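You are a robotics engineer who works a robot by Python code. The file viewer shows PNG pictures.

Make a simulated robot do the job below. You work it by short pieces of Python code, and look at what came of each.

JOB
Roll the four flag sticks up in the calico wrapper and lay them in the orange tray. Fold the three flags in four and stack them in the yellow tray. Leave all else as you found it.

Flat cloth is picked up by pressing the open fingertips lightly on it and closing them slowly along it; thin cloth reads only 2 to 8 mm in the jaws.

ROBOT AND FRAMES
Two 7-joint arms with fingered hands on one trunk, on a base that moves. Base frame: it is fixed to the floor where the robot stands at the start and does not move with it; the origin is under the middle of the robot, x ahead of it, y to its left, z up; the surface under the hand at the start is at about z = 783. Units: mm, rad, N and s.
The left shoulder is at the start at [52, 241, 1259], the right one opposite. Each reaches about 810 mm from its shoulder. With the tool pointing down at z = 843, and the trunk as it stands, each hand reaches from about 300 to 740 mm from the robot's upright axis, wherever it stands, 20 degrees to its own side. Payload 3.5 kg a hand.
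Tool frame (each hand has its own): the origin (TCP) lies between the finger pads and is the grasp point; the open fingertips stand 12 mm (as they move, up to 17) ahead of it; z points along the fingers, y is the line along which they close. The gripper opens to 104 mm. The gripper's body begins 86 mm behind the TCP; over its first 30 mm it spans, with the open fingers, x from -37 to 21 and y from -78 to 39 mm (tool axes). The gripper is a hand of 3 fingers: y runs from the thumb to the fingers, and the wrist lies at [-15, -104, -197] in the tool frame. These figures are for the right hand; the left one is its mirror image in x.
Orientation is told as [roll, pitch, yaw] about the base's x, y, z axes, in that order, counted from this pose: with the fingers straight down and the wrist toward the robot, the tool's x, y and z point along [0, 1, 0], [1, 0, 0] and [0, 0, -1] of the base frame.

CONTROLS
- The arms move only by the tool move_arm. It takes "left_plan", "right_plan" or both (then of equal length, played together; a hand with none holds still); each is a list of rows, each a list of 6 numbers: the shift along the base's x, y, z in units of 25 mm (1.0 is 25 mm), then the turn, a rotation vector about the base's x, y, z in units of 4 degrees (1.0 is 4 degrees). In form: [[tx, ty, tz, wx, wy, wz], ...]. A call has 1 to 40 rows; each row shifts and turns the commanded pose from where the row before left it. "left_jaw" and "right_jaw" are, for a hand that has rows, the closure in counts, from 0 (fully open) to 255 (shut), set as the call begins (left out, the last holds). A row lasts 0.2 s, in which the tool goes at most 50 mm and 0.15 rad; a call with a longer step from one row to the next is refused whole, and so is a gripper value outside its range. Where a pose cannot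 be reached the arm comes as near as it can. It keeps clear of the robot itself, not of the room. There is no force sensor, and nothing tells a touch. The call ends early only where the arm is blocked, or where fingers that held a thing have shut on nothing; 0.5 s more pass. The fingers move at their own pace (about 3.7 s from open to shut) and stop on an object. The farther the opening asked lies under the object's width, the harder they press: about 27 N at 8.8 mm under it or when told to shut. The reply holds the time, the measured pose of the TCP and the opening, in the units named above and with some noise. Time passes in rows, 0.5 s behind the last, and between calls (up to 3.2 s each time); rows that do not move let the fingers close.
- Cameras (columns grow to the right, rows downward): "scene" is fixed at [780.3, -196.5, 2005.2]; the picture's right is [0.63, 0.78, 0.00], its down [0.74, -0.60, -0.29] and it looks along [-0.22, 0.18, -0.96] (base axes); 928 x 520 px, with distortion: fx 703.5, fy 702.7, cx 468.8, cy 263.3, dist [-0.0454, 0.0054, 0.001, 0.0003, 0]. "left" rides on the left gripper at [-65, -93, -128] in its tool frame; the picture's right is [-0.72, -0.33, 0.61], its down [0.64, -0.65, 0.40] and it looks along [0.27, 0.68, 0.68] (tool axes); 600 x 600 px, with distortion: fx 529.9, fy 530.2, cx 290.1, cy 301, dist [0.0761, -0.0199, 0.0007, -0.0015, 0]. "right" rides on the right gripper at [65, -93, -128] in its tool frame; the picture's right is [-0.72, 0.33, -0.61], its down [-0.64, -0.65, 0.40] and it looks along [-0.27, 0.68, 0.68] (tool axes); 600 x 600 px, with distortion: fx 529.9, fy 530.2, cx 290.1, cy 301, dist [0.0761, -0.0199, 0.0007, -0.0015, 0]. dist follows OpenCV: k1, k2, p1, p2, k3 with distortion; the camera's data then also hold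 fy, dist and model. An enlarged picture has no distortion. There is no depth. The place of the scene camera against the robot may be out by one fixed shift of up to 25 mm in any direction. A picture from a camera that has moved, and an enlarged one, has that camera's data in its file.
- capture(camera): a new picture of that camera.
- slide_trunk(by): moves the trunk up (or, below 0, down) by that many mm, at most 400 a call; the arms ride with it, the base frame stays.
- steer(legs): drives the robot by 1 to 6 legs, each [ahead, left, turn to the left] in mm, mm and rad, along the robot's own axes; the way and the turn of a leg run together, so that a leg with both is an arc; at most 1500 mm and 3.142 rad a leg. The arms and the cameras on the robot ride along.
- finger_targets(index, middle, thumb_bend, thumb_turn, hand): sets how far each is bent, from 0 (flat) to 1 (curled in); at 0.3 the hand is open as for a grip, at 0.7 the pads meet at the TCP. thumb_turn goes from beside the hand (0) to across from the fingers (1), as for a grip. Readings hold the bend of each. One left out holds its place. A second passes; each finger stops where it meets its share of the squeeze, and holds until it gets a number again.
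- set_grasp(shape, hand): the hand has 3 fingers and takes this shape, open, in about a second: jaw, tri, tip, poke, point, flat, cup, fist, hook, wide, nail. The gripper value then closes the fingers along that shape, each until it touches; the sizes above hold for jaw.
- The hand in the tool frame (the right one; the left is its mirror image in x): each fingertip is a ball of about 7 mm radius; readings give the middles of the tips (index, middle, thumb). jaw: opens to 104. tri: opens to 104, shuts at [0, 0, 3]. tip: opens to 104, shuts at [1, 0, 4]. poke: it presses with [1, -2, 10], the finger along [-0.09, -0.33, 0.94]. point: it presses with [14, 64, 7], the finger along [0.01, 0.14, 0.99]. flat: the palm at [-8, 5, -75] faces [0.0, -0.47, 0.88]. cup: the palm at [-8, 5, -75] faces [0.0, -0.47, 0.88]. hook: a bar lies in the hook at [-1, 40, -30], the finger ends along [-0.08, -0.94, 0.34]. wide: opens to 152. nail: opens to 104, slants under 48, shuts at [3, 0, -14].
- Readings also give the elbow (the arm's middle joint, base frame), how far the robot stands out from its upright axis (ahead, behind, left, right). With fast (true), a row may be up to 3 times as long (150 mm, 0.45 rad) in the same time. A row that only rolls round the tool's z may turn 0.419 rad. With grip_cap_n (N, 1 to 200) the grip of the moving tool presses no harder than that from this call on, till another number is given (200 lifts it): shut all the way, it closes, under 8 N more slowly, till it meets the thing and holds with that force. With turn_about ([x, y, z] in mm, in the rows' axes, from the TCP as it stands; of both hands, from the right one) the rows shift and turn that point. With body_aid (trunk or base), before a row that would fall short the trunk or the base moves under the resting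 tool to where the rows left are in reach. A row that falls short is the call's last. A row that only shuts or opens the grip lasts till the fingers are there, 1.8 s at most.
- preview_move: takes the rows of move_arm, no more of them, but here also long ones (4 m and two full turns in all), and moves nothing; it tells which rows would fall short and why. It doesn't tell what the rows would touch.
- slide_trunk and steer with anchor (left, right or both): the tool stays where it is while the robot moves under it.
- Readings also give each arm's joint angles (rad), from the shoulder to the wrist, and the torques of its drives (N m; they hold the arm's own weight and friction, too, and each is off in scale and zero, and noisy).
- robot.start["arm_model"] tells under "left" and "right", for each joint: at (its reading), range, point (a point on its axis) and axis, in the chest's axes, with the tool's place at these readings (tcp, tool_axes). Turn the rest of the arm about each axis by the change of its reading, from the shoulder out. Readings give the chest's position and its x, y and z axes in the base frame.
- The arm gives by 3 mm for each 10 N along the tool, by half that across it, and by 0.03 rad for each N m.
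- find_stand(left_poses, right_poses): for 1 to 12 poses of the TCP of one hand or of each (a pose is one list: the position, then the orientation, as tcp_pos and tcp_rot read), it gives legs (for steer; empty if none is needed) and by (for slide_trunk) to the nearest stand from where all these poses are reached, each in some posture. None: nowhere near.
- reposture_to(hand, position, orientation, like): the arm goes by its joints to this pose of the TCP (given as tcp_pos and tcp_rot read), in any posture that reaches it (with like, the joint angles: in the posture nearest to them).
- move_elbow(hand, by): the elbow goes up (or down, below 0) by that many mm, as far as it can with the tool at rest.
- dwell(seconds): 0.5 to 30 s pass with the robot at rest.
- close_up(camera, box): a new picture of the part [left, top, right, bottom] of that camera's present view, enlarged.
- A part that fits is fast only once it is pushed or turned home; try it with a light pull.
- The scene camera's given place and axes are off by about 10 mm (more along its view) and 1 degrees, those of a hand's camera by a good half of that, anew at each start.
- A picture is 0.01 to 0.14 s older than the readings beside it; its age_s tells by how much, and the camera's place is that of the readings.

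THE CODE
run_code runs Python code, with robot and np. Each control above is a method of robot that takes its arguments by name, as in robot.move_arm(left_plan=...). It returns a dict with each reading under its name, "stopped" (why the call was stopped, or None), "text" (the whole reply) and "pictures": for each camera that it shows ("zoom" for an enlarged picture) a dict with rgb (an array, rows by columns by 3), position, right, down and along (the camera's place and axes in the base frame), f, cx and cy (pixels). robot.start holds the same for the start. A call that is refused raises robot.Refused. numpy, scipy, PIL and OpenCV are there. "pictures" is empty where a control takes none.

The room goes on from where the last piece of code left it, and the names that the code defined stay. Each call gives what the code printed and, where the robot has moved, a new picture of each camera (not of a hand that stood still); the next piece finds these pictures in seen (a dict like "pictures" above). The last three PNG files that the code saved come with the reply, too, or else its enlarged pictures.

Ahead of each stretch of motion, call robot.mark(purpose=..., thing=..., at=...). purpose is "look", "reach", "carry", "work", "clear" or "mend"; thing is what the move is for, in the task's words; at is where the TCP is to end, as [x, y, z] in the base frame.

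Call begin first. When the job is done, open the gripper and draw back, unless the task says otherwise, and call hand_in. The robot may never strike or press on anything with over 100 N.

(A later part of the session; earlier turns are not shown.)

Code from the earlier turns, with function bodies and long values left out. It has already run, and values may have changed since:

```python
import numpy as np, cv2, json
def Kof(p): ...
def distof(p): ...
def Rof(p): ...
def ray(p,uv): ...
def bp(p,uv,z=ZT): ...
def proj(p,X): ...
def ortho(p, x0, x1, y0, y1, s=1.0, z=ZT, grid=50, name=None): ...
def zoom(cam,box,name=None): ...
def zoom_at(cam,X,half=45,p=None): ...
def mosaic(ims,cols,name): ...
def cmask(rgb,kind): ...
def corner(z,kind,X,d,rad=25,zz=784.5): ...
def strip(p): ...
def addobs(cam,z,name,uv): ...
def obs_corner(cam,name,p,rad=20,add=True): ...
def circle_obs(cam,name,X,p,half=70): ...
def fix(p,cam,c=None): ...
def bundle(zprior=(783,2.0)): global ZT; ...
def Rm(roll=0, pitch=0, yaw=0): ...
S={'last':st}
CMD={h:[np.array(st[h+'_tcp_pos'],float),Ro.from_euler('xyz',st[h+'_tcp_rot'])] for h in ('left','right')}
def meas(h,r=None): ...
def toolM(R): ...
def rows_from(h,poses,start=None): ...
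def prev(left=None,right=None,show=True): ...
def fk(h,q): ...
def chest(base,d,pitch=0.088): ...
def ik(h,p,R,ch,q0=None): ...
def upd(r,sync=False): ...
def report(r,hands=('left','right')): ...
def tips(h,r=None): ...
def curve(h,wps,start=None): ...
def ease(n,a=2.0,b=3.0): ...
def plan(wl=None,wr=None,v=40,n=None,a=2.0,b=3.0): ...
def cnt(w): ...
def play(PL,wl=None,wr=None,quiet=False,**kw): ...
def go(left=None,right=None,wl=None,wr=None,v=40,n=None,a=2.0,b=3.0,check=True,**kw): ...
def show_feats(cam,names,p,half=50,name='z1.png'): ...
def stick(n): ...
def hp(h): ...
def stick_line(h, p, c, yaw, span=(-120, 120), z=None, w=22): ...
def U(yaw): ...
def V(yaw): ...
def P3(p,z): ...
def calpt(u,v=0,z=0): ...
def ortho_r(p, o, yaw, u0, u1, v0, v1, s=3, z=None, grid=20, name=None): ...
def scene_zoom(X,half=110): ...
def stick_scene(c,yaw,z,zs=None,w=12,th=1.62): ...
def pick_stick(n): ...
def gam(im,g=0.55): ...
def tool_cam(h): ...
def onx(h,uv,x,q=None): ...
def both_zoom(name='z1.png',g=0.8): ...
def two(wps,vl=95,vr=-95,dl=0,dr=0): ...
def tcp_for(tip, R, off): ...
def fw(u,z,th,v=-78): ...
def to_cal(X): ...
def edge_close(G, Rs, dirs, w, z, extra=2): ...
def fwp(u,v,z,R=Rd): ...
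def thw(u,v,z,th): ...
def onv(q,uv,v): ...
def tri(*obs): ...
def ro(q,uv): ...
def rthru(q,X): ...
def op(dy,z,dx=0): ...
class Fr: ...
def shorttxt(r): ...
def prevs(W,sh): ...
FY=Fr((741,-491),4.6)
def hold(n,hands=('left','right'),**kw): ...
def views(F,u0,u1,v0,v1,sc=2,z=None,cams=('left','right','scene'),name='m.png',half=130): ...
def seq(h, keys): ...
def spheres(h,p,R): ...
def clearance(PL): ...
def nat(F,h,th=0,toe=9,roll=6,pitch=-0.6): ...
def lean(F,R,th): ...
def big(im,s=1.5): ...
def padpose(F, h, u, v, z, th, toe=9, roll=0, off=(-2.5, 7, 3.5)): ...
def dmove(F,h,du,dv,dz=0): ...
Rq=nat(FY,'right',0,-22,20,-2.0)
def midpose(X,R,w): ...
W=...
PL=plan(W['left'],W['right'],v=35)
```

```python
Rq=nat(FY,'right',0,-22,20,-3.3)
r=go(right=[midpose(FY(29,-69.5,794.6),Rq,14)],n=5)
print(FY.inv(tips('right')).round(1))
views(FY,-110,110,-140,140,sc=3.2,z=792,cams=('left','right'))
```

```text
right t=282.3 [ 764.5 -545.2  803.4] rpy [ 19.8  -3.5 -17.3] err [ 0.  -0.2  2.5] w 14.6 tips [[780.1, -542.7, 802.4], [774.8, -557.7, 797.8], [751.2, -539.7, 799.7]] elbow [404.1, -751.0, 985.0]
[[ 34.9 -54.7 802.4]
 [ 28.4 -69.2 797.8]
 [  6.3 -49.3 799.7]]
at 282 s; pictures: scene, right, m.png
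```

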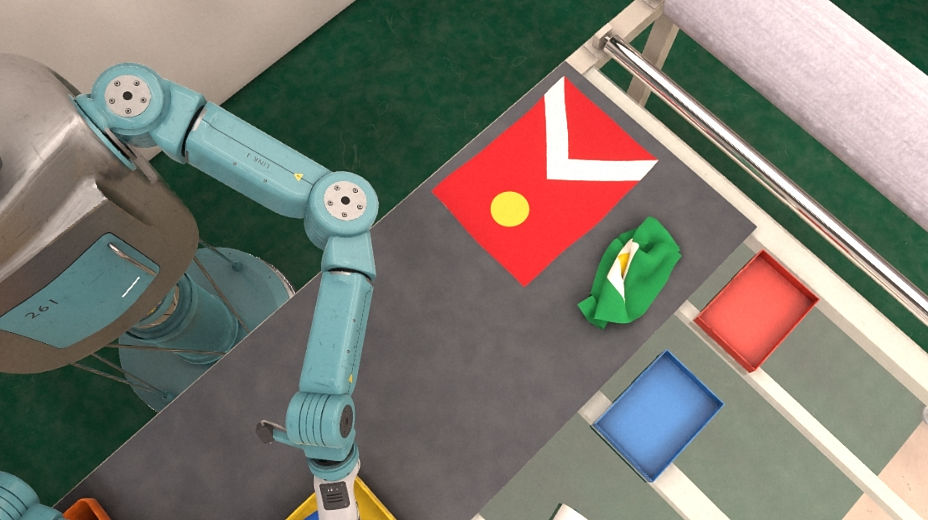

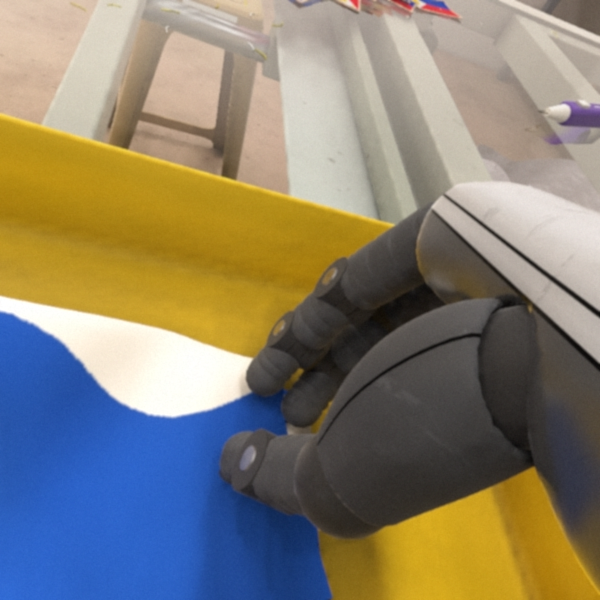

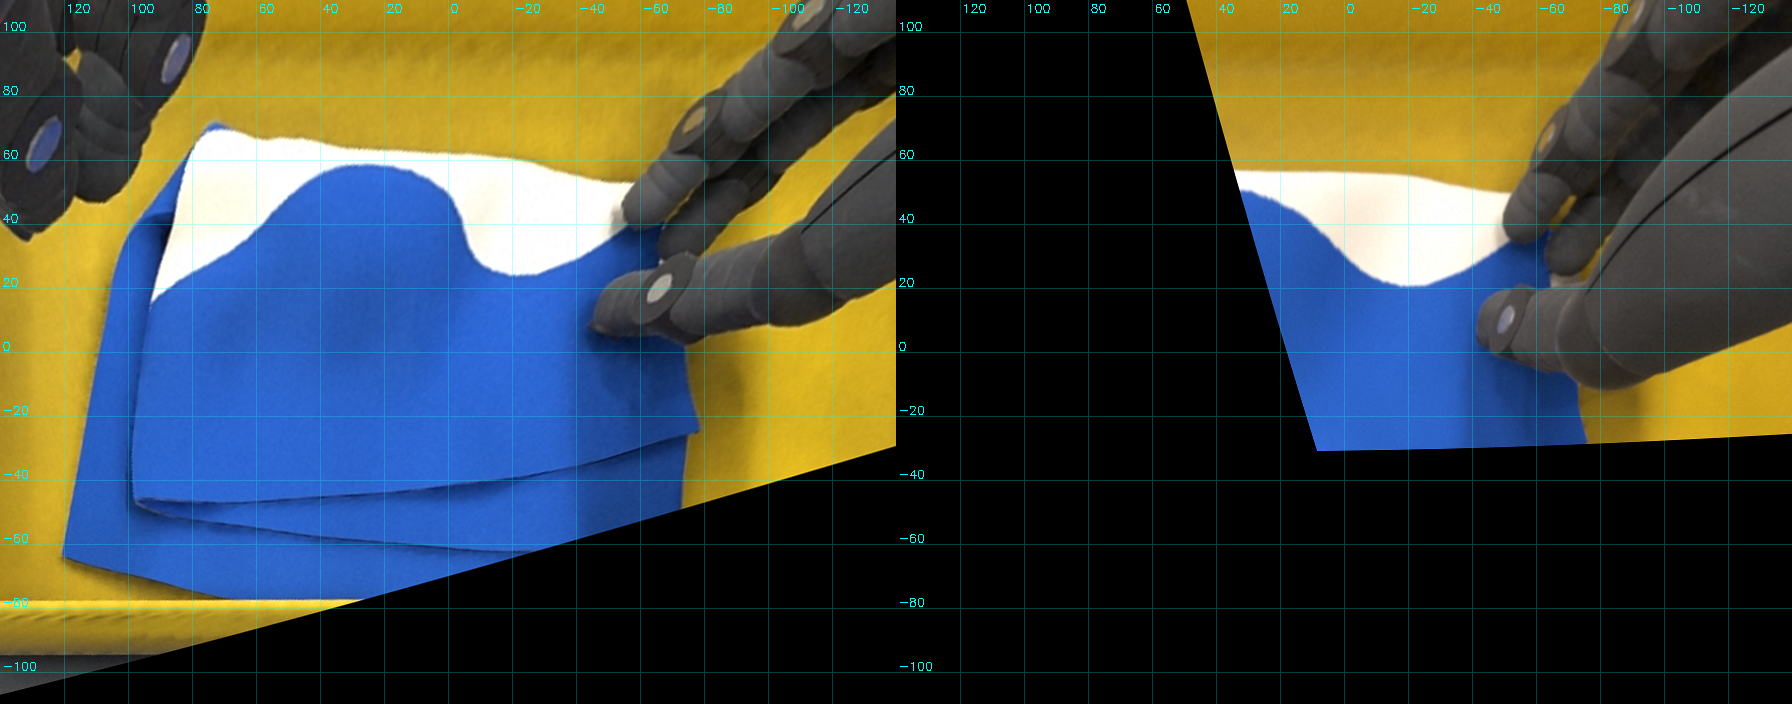

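```python
Rq2=nat(FY,'right',0,-22,20,-1.5)
PL={'right':seq('right',[(1,dmove(FY,'right',0,0,1.2),Rq),(7,dmove(FY,'right',-4,2,1.0),Rq2),(2,dmove(FY,'right',-4,2,1.0),Rq2)])}
r=play(PL,wr=60,grip_cap_n=30)
print(FY.inv(tips('right')).round(1))
views(FY,-110,110,-140,140,sc=3.2,z=792,cams=('left','right'))
```

```text
right t=284.8 [ 760.7 -543.8  802.4] rpy [ 19.8  -1.8 -17.3] err [ 0.4 -0.5  0.5] w 58.6 tips [[798.0, -548.5, 801.8], [793.5, -563.2, 795.9], [726.2, -531.9, 798.6]] elbow [404.0, -751.0, 986.0]
[[ 52.2 -61.9 801.8]
 [ 46.6 -76.2 795.9]
 [-18.1 -39.6 798.6]]
at 285 s; pictures: scene, right, m.png
```

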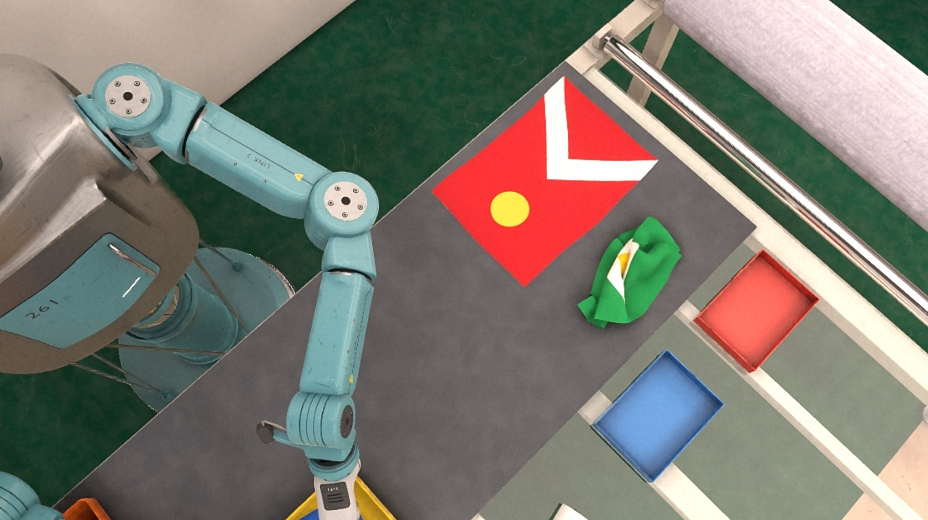

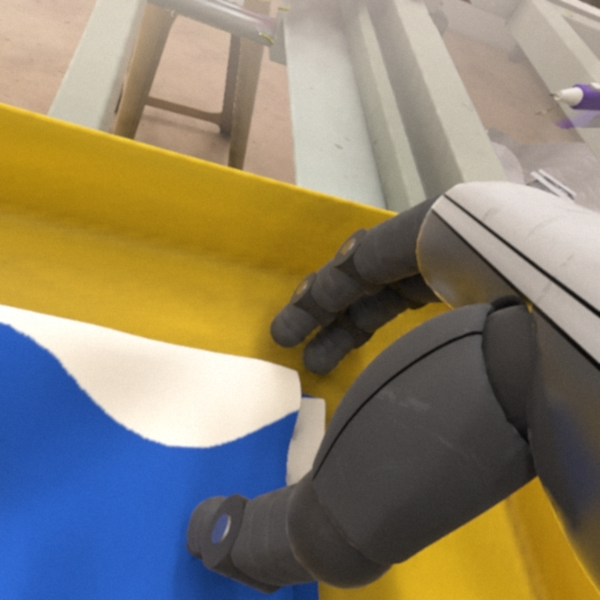

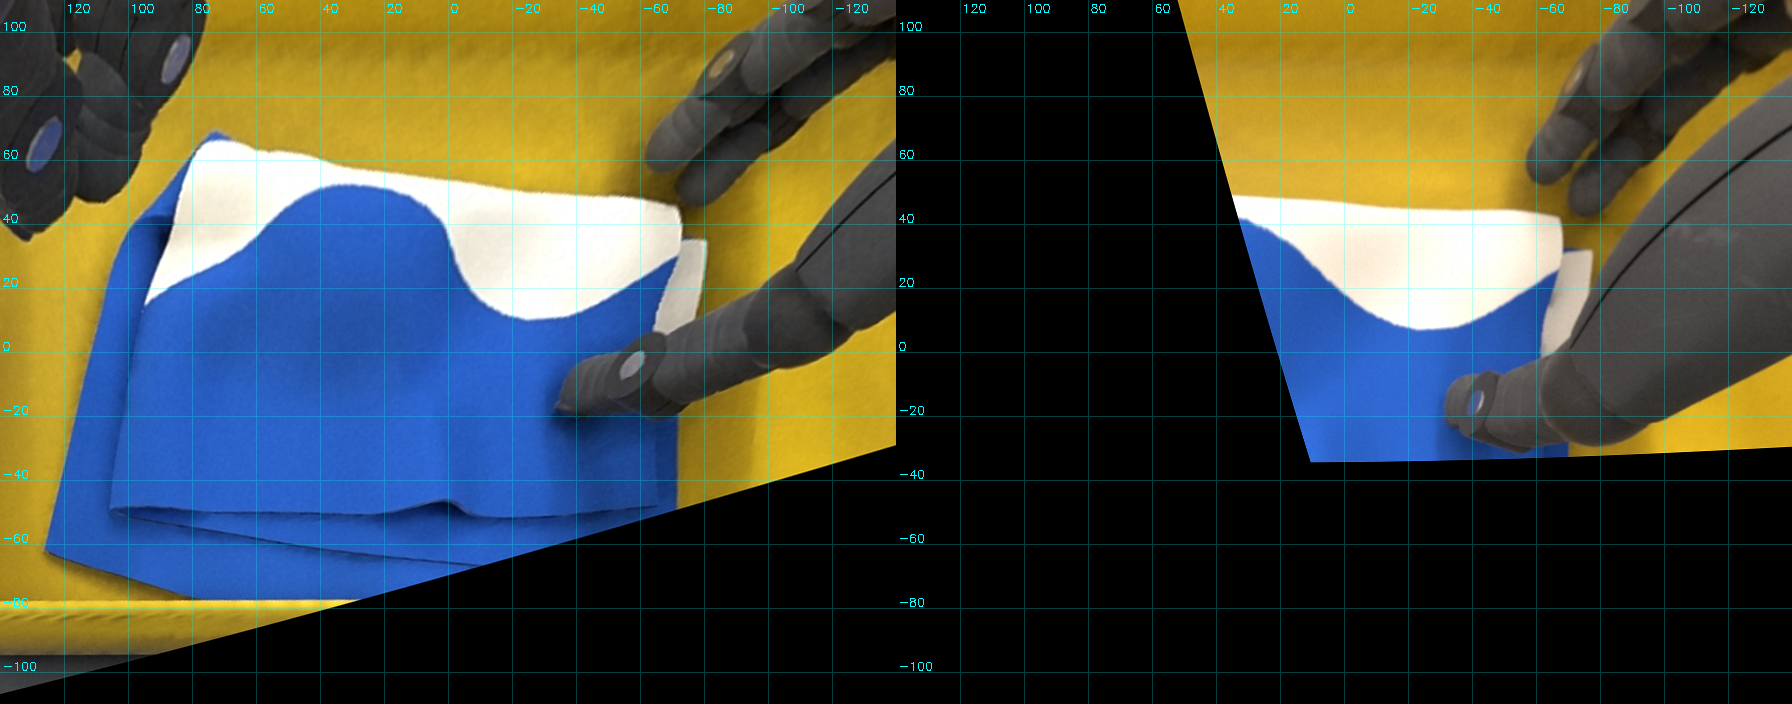

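```python
Rq=nat(FY,'right',0,-16,18,-2.2); Rq2=nat(FY,'right',0,-16,18,-1.0)
p1=midpose(FY(16,-69,812),Rq,16); p2=midpose(FY(16,-69,794.8),Rq,16)
PL={'right':seq('right',[(2,dmove(FY,'right',0,0,18),CMD['right'][1]),(6,*p1),(3,*p2)])}
r=play({'right':PL['right'][:2]},quiet=True); r=play({'right':PL['right'][2:]},wr=16)
print(FY.inv(tips('right')).round(1))
views(FY,-110,110,-140,140,sc=3.2,z=792,cams=('left','right'))
```

```text
right t=288.1 [ 749.7 -546.9  803.4] rpy [ 18.1  -2.6 -11.5] err [ 0.3 -0.6  2.4] w 16.2 tips [[766.1, -543.6, 802.4], [763.0, -559.2, 798.2], [735.1, -542.7, 799.9]] elbow [402.0, -768.0, 985.0]
[[ 20.8 -54.4 802.4]
 [ 16.4 -69.8 798.2]
 [-10.  -51.  799.9]]
at 288 s; pictures: scene, right, m.png
```

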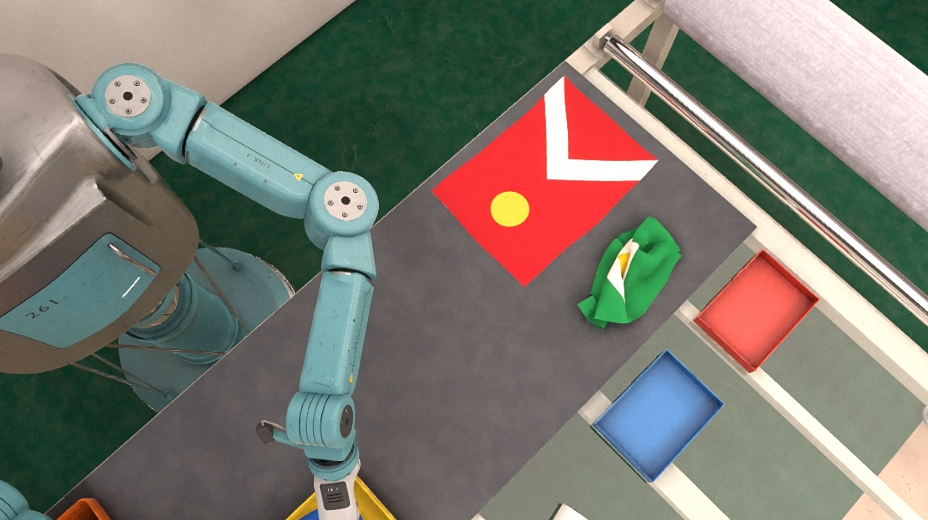

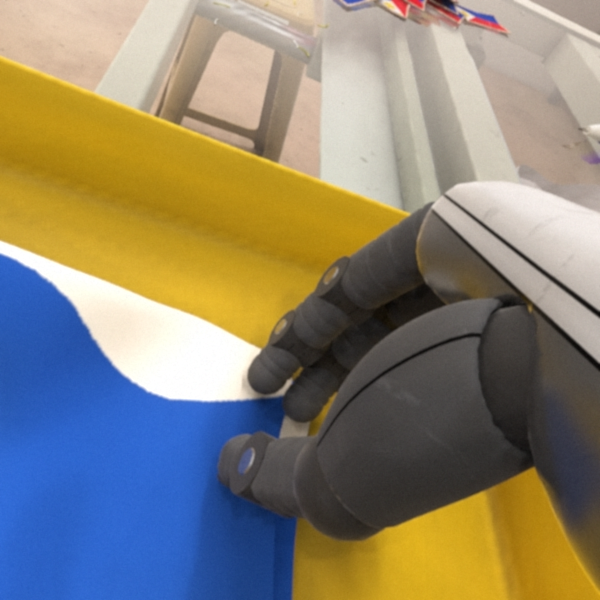

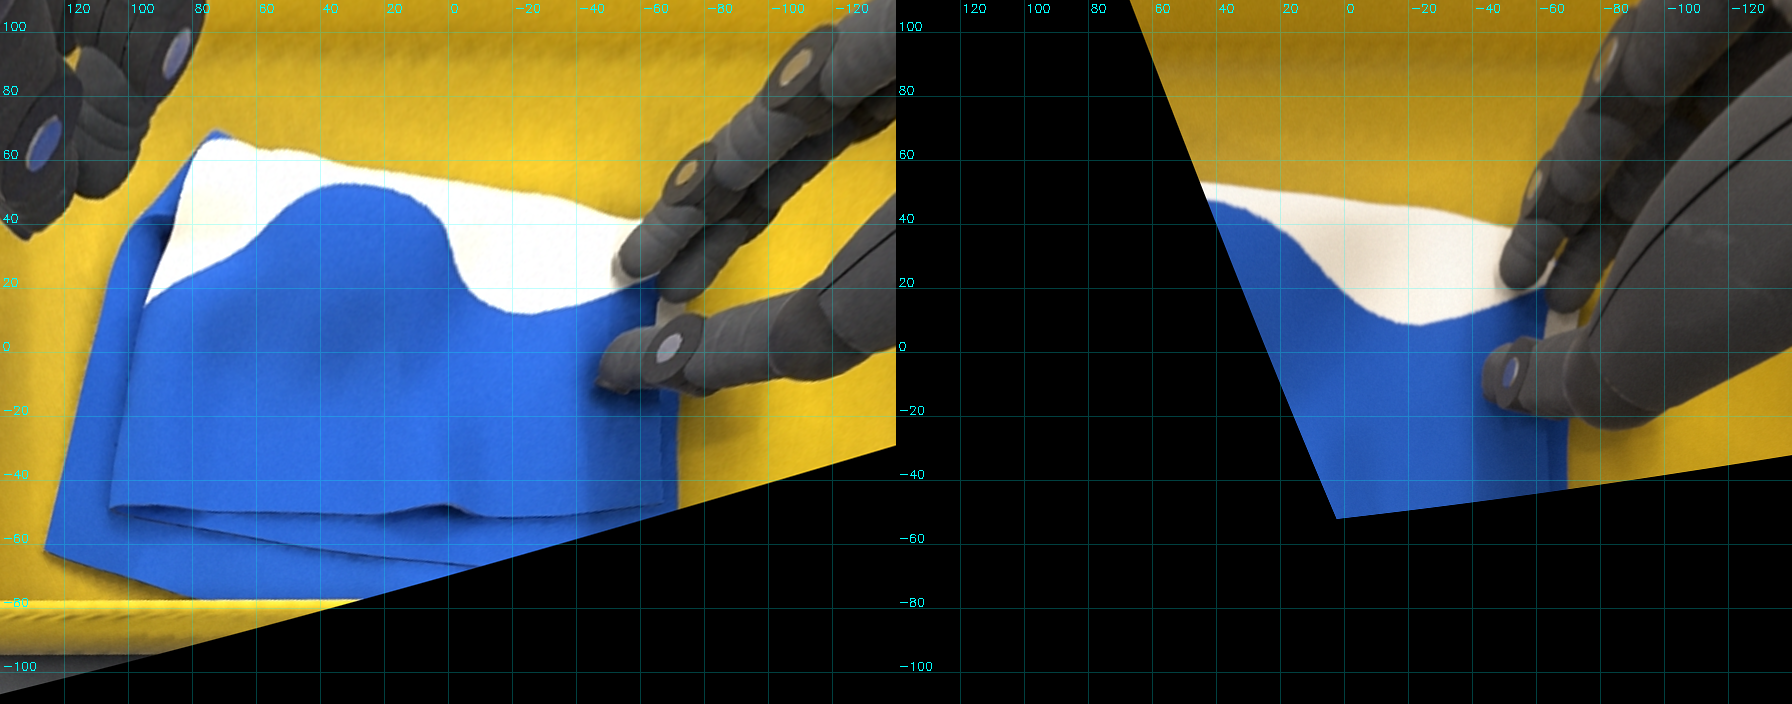

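```python
PL={'right':seq('right',[(1,dmove(FY,'right',0,0,4.5),Rq),(1,dmove(FY,'right',0,3.5,4.5),Rq),(2,dmove(FY,'right',0,3.5,0.2),Rq)])}
r=play(PL,quiet=True)
PL={'right':seq('right',[(7,dmove(FY,'right',15,-5,-0.5),Rq2),(2,dmove(FY,'right',15,-5,-0.5),Rq2)])}
r=play(PL,wr=58)
print(FY.inv(tips('right')).round(1))
views(FY,-110,110,-140,140,sc=3.2,z=792,cams=('left','right'))
```

```text
right t=291.7 [ 764.3 -546.6  801.3] rpy [ 17.7  -0.9 -11.5] err [-0.2  0.   0.6] w 57.2 tips [[800.6, -546.9, 799.8], [798.1, -563.2, 795.5], [729.2, -538.6, 797.7]] elbow [412.0, -753.0, 996.0]
[[ 54.9 -60.5 799.8]
 [ 51.1 -76.5 795.5]
 [-15.5 -46.5 797.7]]
at 292 s; pictures: scene, right, m.png
```

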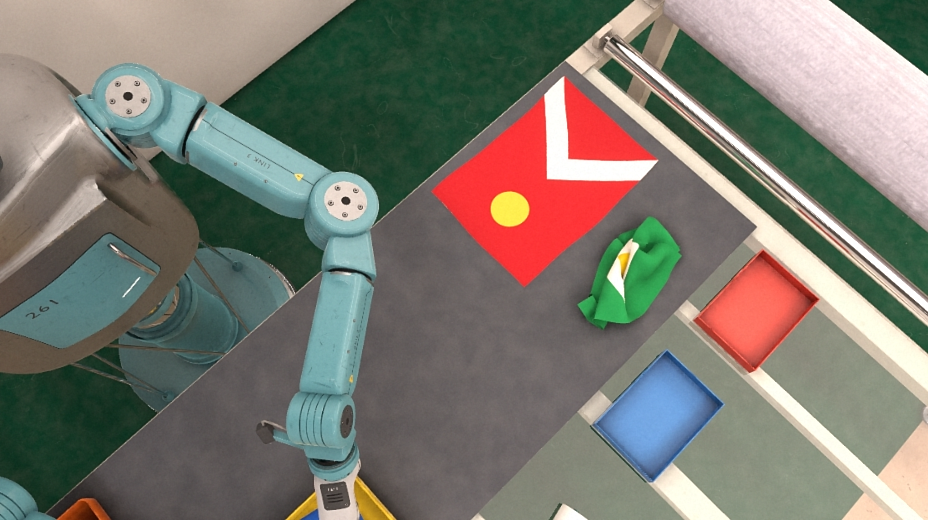

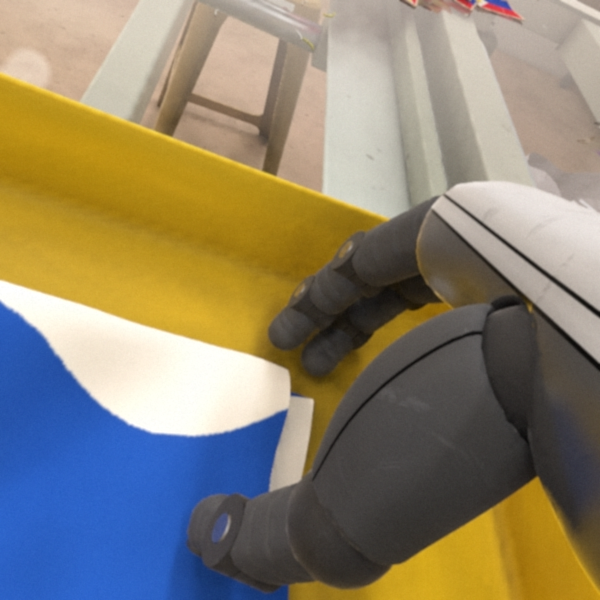

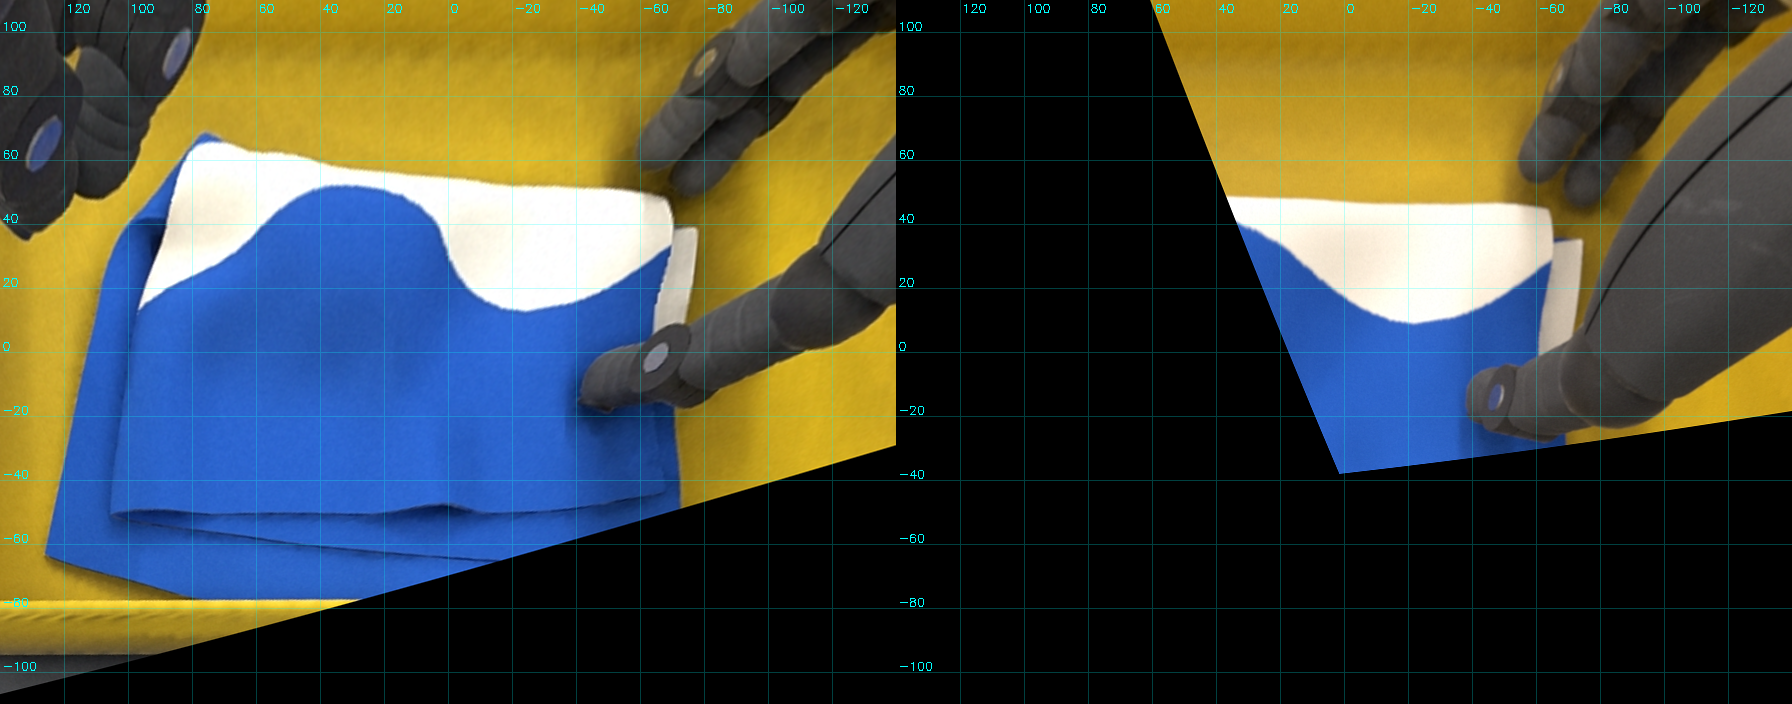

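```python
Rq=nat(FY,'right',0,-38,16,-1.0); Rq2=nat(FY,'right',0,-38,16,-0.7)
p1=midpose(FY(23,-66,815),Rq,58); p2=midpose(FY(23,-66,794.8),Rq,58)
W={'right':[(dmove(FY,'right',-4,2,16),CMD['right'][1]),p1,p2]}
PL=plan(None,W['right'],v=30); print(clearance(PL))
r=go(right=W['right'],v=28)
print(FY.inv(tips('right')).round(1))
views(FY,-110,110,-140,140,sc=3.2,z=792,cams=('left','right'))
```

```text
[83, 77, 65, 53, 41, 32, 33, 34]
right t=293.8 [ 744.7 -527.3  803.4] rpy [ 16.   -1.5 -33.1] err [ 0.4 -0.2  2.7] w 58.6 tips [[778.3, -541.0, 802.0], [770.3, -554.6, 799.1], [715.0, -508.2, 799.0]] elbow [406.0, -711.0, 990.0]
[[ 33.2 -52.8 802. ]
 [ 24.1 -65.7 799.1]
 [-27.3 -15.1 799. ]]
at 294 s; pictures: scene, right, m.png
```

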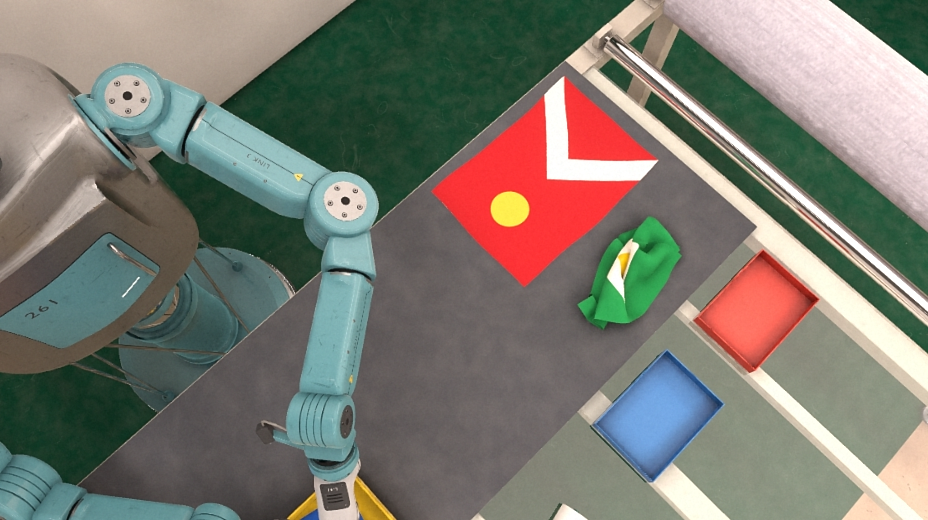

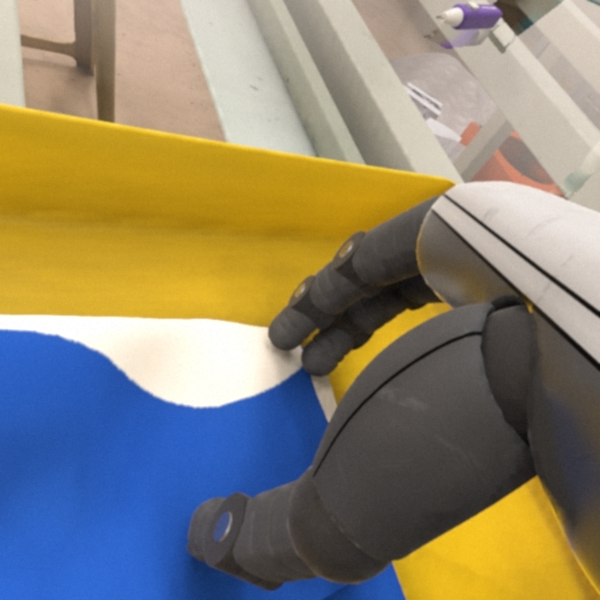

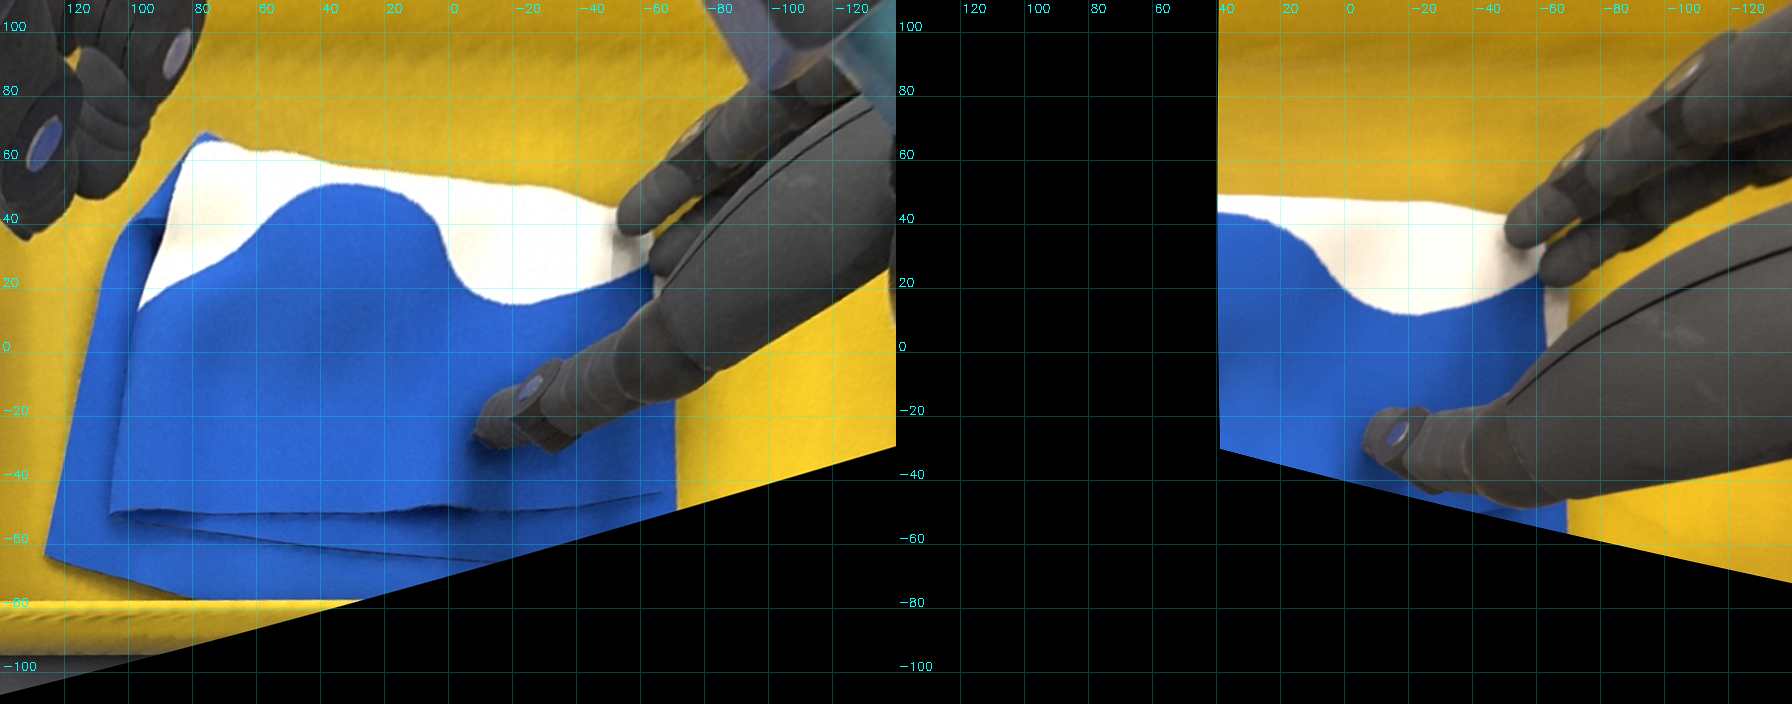

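```python
Rq=nat(FY,'right',0,-38,16,-2.2); Rq2=nat(FY,'right',0,-38,16,-1.6)
r=play({'right':seq('right',[(2,dmove(FY,'right',0,0,-0.3),Rq)])},quiet=True)
print(FY.inv(tips('right')).round(1), (meas('right')[0]-CMD['right'][0]).round(1))
PL={'right':seq('right',[(7,dmove(FY,'right',8,-6,-0.2),Rq2),(2,dmove(FY,'right',8,-6,-0.2),Rq2)])}
r=play(PL,wr=100)
print(FY.inv(tips('right')).round(1))
views(FY,-110,110,-140,140,sc=3.2,z=792,cams=('left','right'))
```

```text
[[ 33.5 -52.5 802.6]
 [ 23.3 -65.4 798.9]
 [-27.7 -13.1 798.9]] [0.7 0.3 2.8]
right t=296.5 [ 753.  -533.2  801. ] rpy [ 15.9  -1.5 -33.3] err [ 0.2 -0.8  0.8] w 96.8 tips [[805.0, -559.2, 801.6], [794.9, -572.2, 795.6], [707.0, -500.6, 797.8]] elbow [409.0, -709.0, 993.0]
[[ 58.3 -73.1 801.6]
 [ 47.3 -85.3 795.6]
 [-34.6  -6.8 797.8]]
at 297 s; pictures: scene, right, m.png
```

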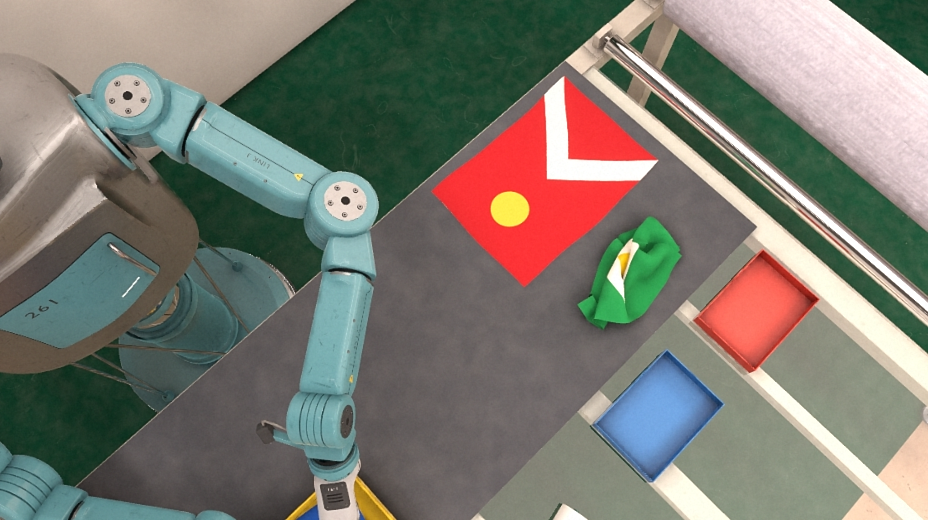

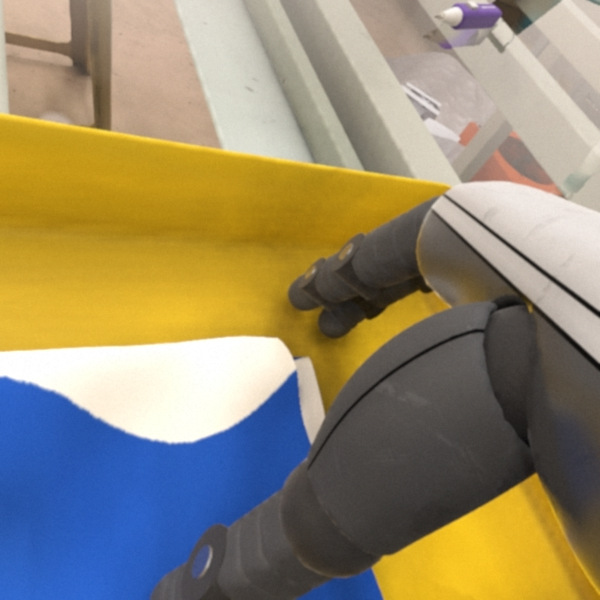

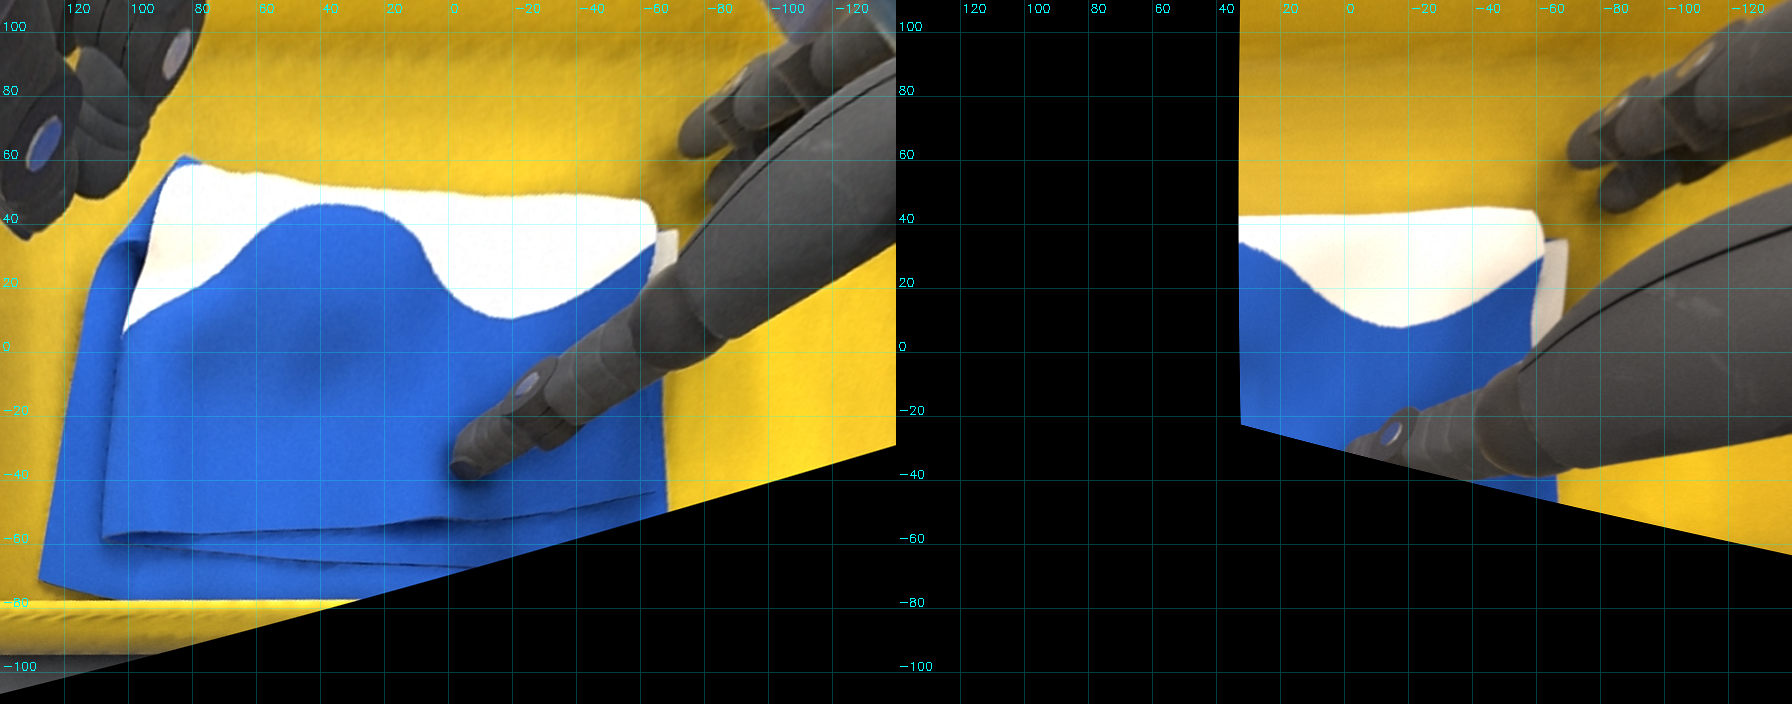

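```python
def two_pads(F,h,ut,uf,v,zt,zf,toe=0):
    # thumb ball at (ut,v,zt), finger balls at (uf,..,zf); returns pose and opening
    span=np.hypot(uf-ut,zf-zt); pit=-np.degrees(np.arcsin((zf-zt)/span))
    R=nat(F,h,0,toe,0,pit); w=span-14.5
    return (tcp_for(F(ut,v,zt),R,(0,-span/2,3.2)),R),w
pA,wA=two_pads(FY,'right',-22,56,-40,822,828); pB,_=two_pads(FY,'right',-22,56,-40,797.0,802.5)
W={'right':[(dmove(FY,'right',0,0,32),CMD['right'][1]),pA,pB]}
PL=plan(None,W['right'],v=30); print(clearance(PL),wA)
r=play({'right':seq('right',[(1,dmove(FY,'right',0,0,10),CMD['right'][1])])},quiet=True) if False else None
r=go(right=W['right'][:1],n=2,quiet=True)
r=go(right=W['right'][1:],v=28,wr=wA)
print(FY.inv(tips('right')).round(1))
views(FY,-110,110,-140,140,sc=3.2,z=792,cams=('left','right'))
```

```text
[34, 32, 34, 37, 40, 44, 48, 53, 57, 62, 65, 67, 67] 63.73042886243178
right t=300.0 [ 760.7 -529.7  804.4] rpy [-0.  -4.3  4.6] err [-0.2 -0.2  1.5] w 62.4 tips [[798.8, -521.0, 803.6], [800.4, -537.8, 803.3], [721.9, -532.7, 797.8]] elbow [425.0, -727.0, 1014.0]
[[ 55.2 -34.6 803.6]
 [ 55.4 -51.4 803.3]
 [-22.4 -40.  797.8]]
at 300 s; pictures: scene, right, m.png
```

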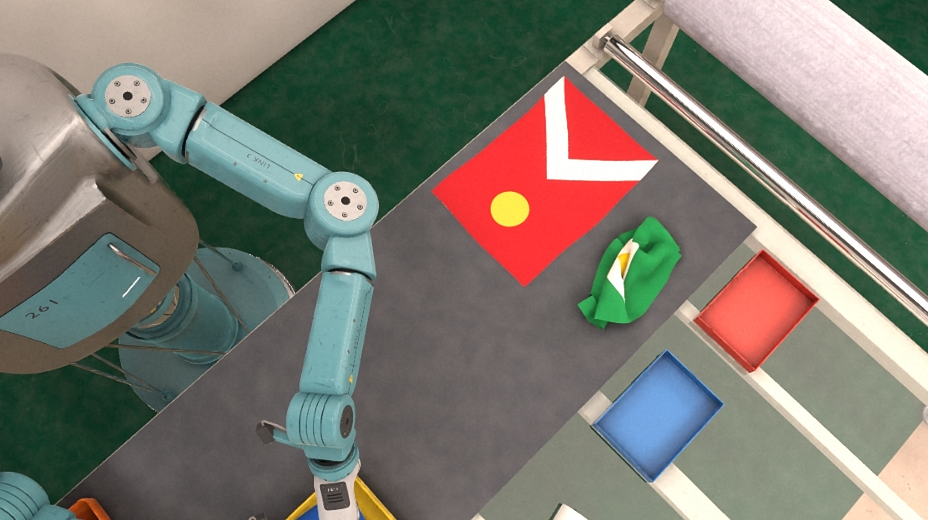

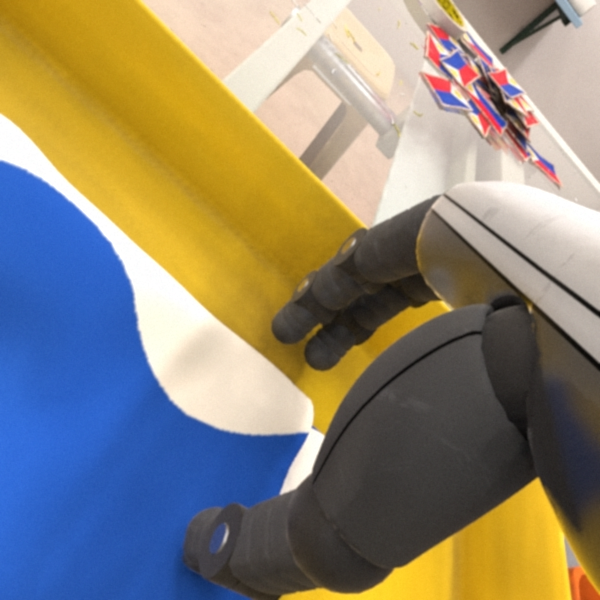

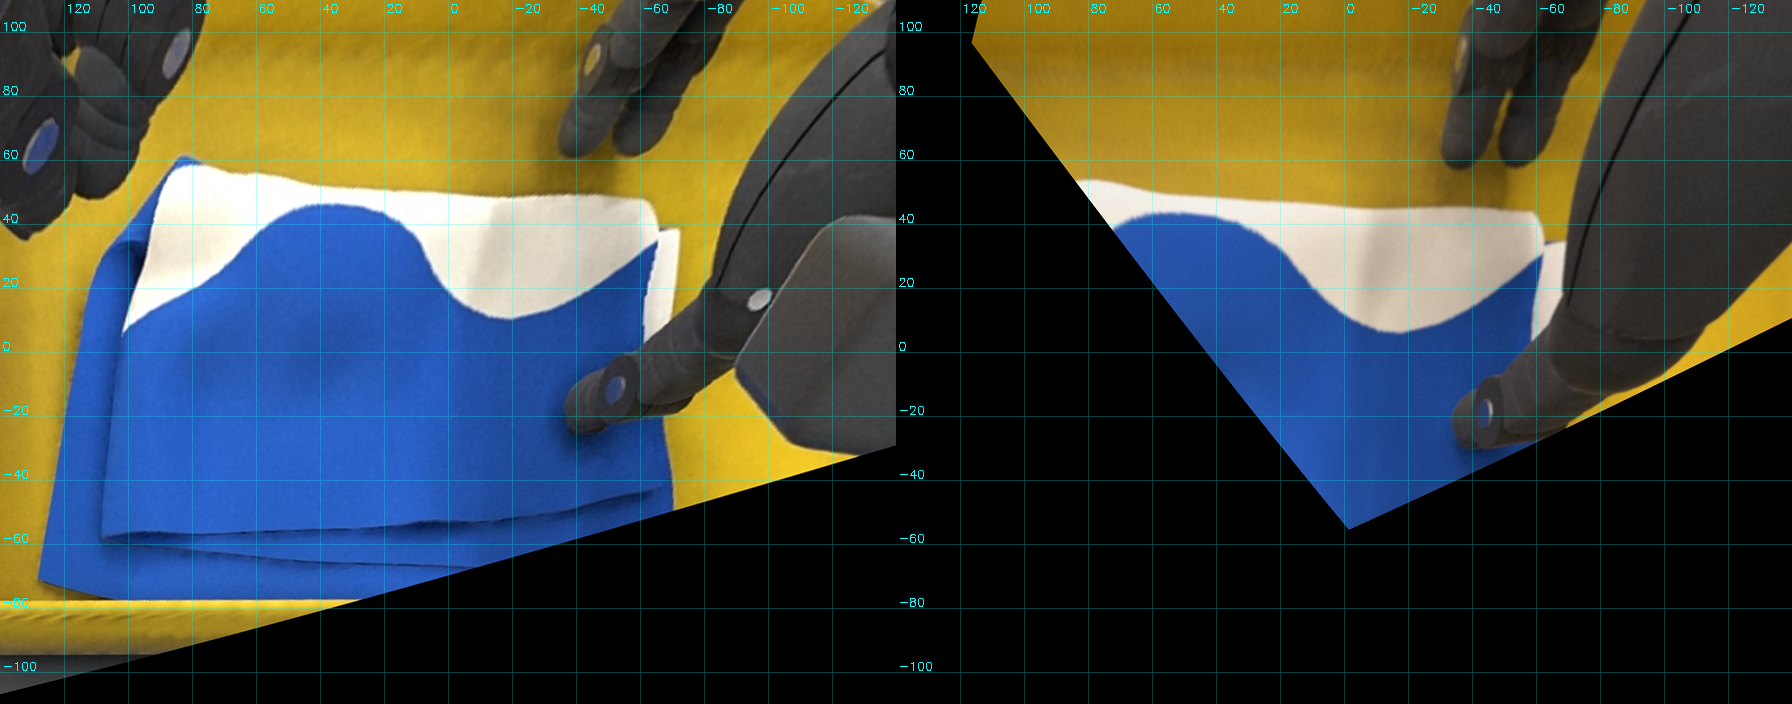

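```python
pC,wC=two_pads(FY,'right',-22,24,-40,797.2,802.0)
r=play({'right':seq('right',[(5,*pC),(1,*pC)])},wr=wC)
print(wC,FY.inv(tips('right')).round(1))
views(FY,-110,110,-140,140,sc=3.2,z=792,cams=('left','right'))
```

```text
right t=301.6 [ 744.9 -531.4  803.9] rpy [-0.2 -6.   4.7] err [ 0.  -0.6  1.1] w 17.8 tips [[757.2, -523.8, 801.5], [762.1, -540.6, 801.9], [733.0, -532.1, 802.4]] elbow [416.0, -745.0, 1001.0]
31.7497567561171 [[ 13.6 -34.  801.5]
 [ 17.1 -51.2 801.9]
 [-11.3 -40.3 802.4]]
at 302 s; pictures: scene, right, m.png
```

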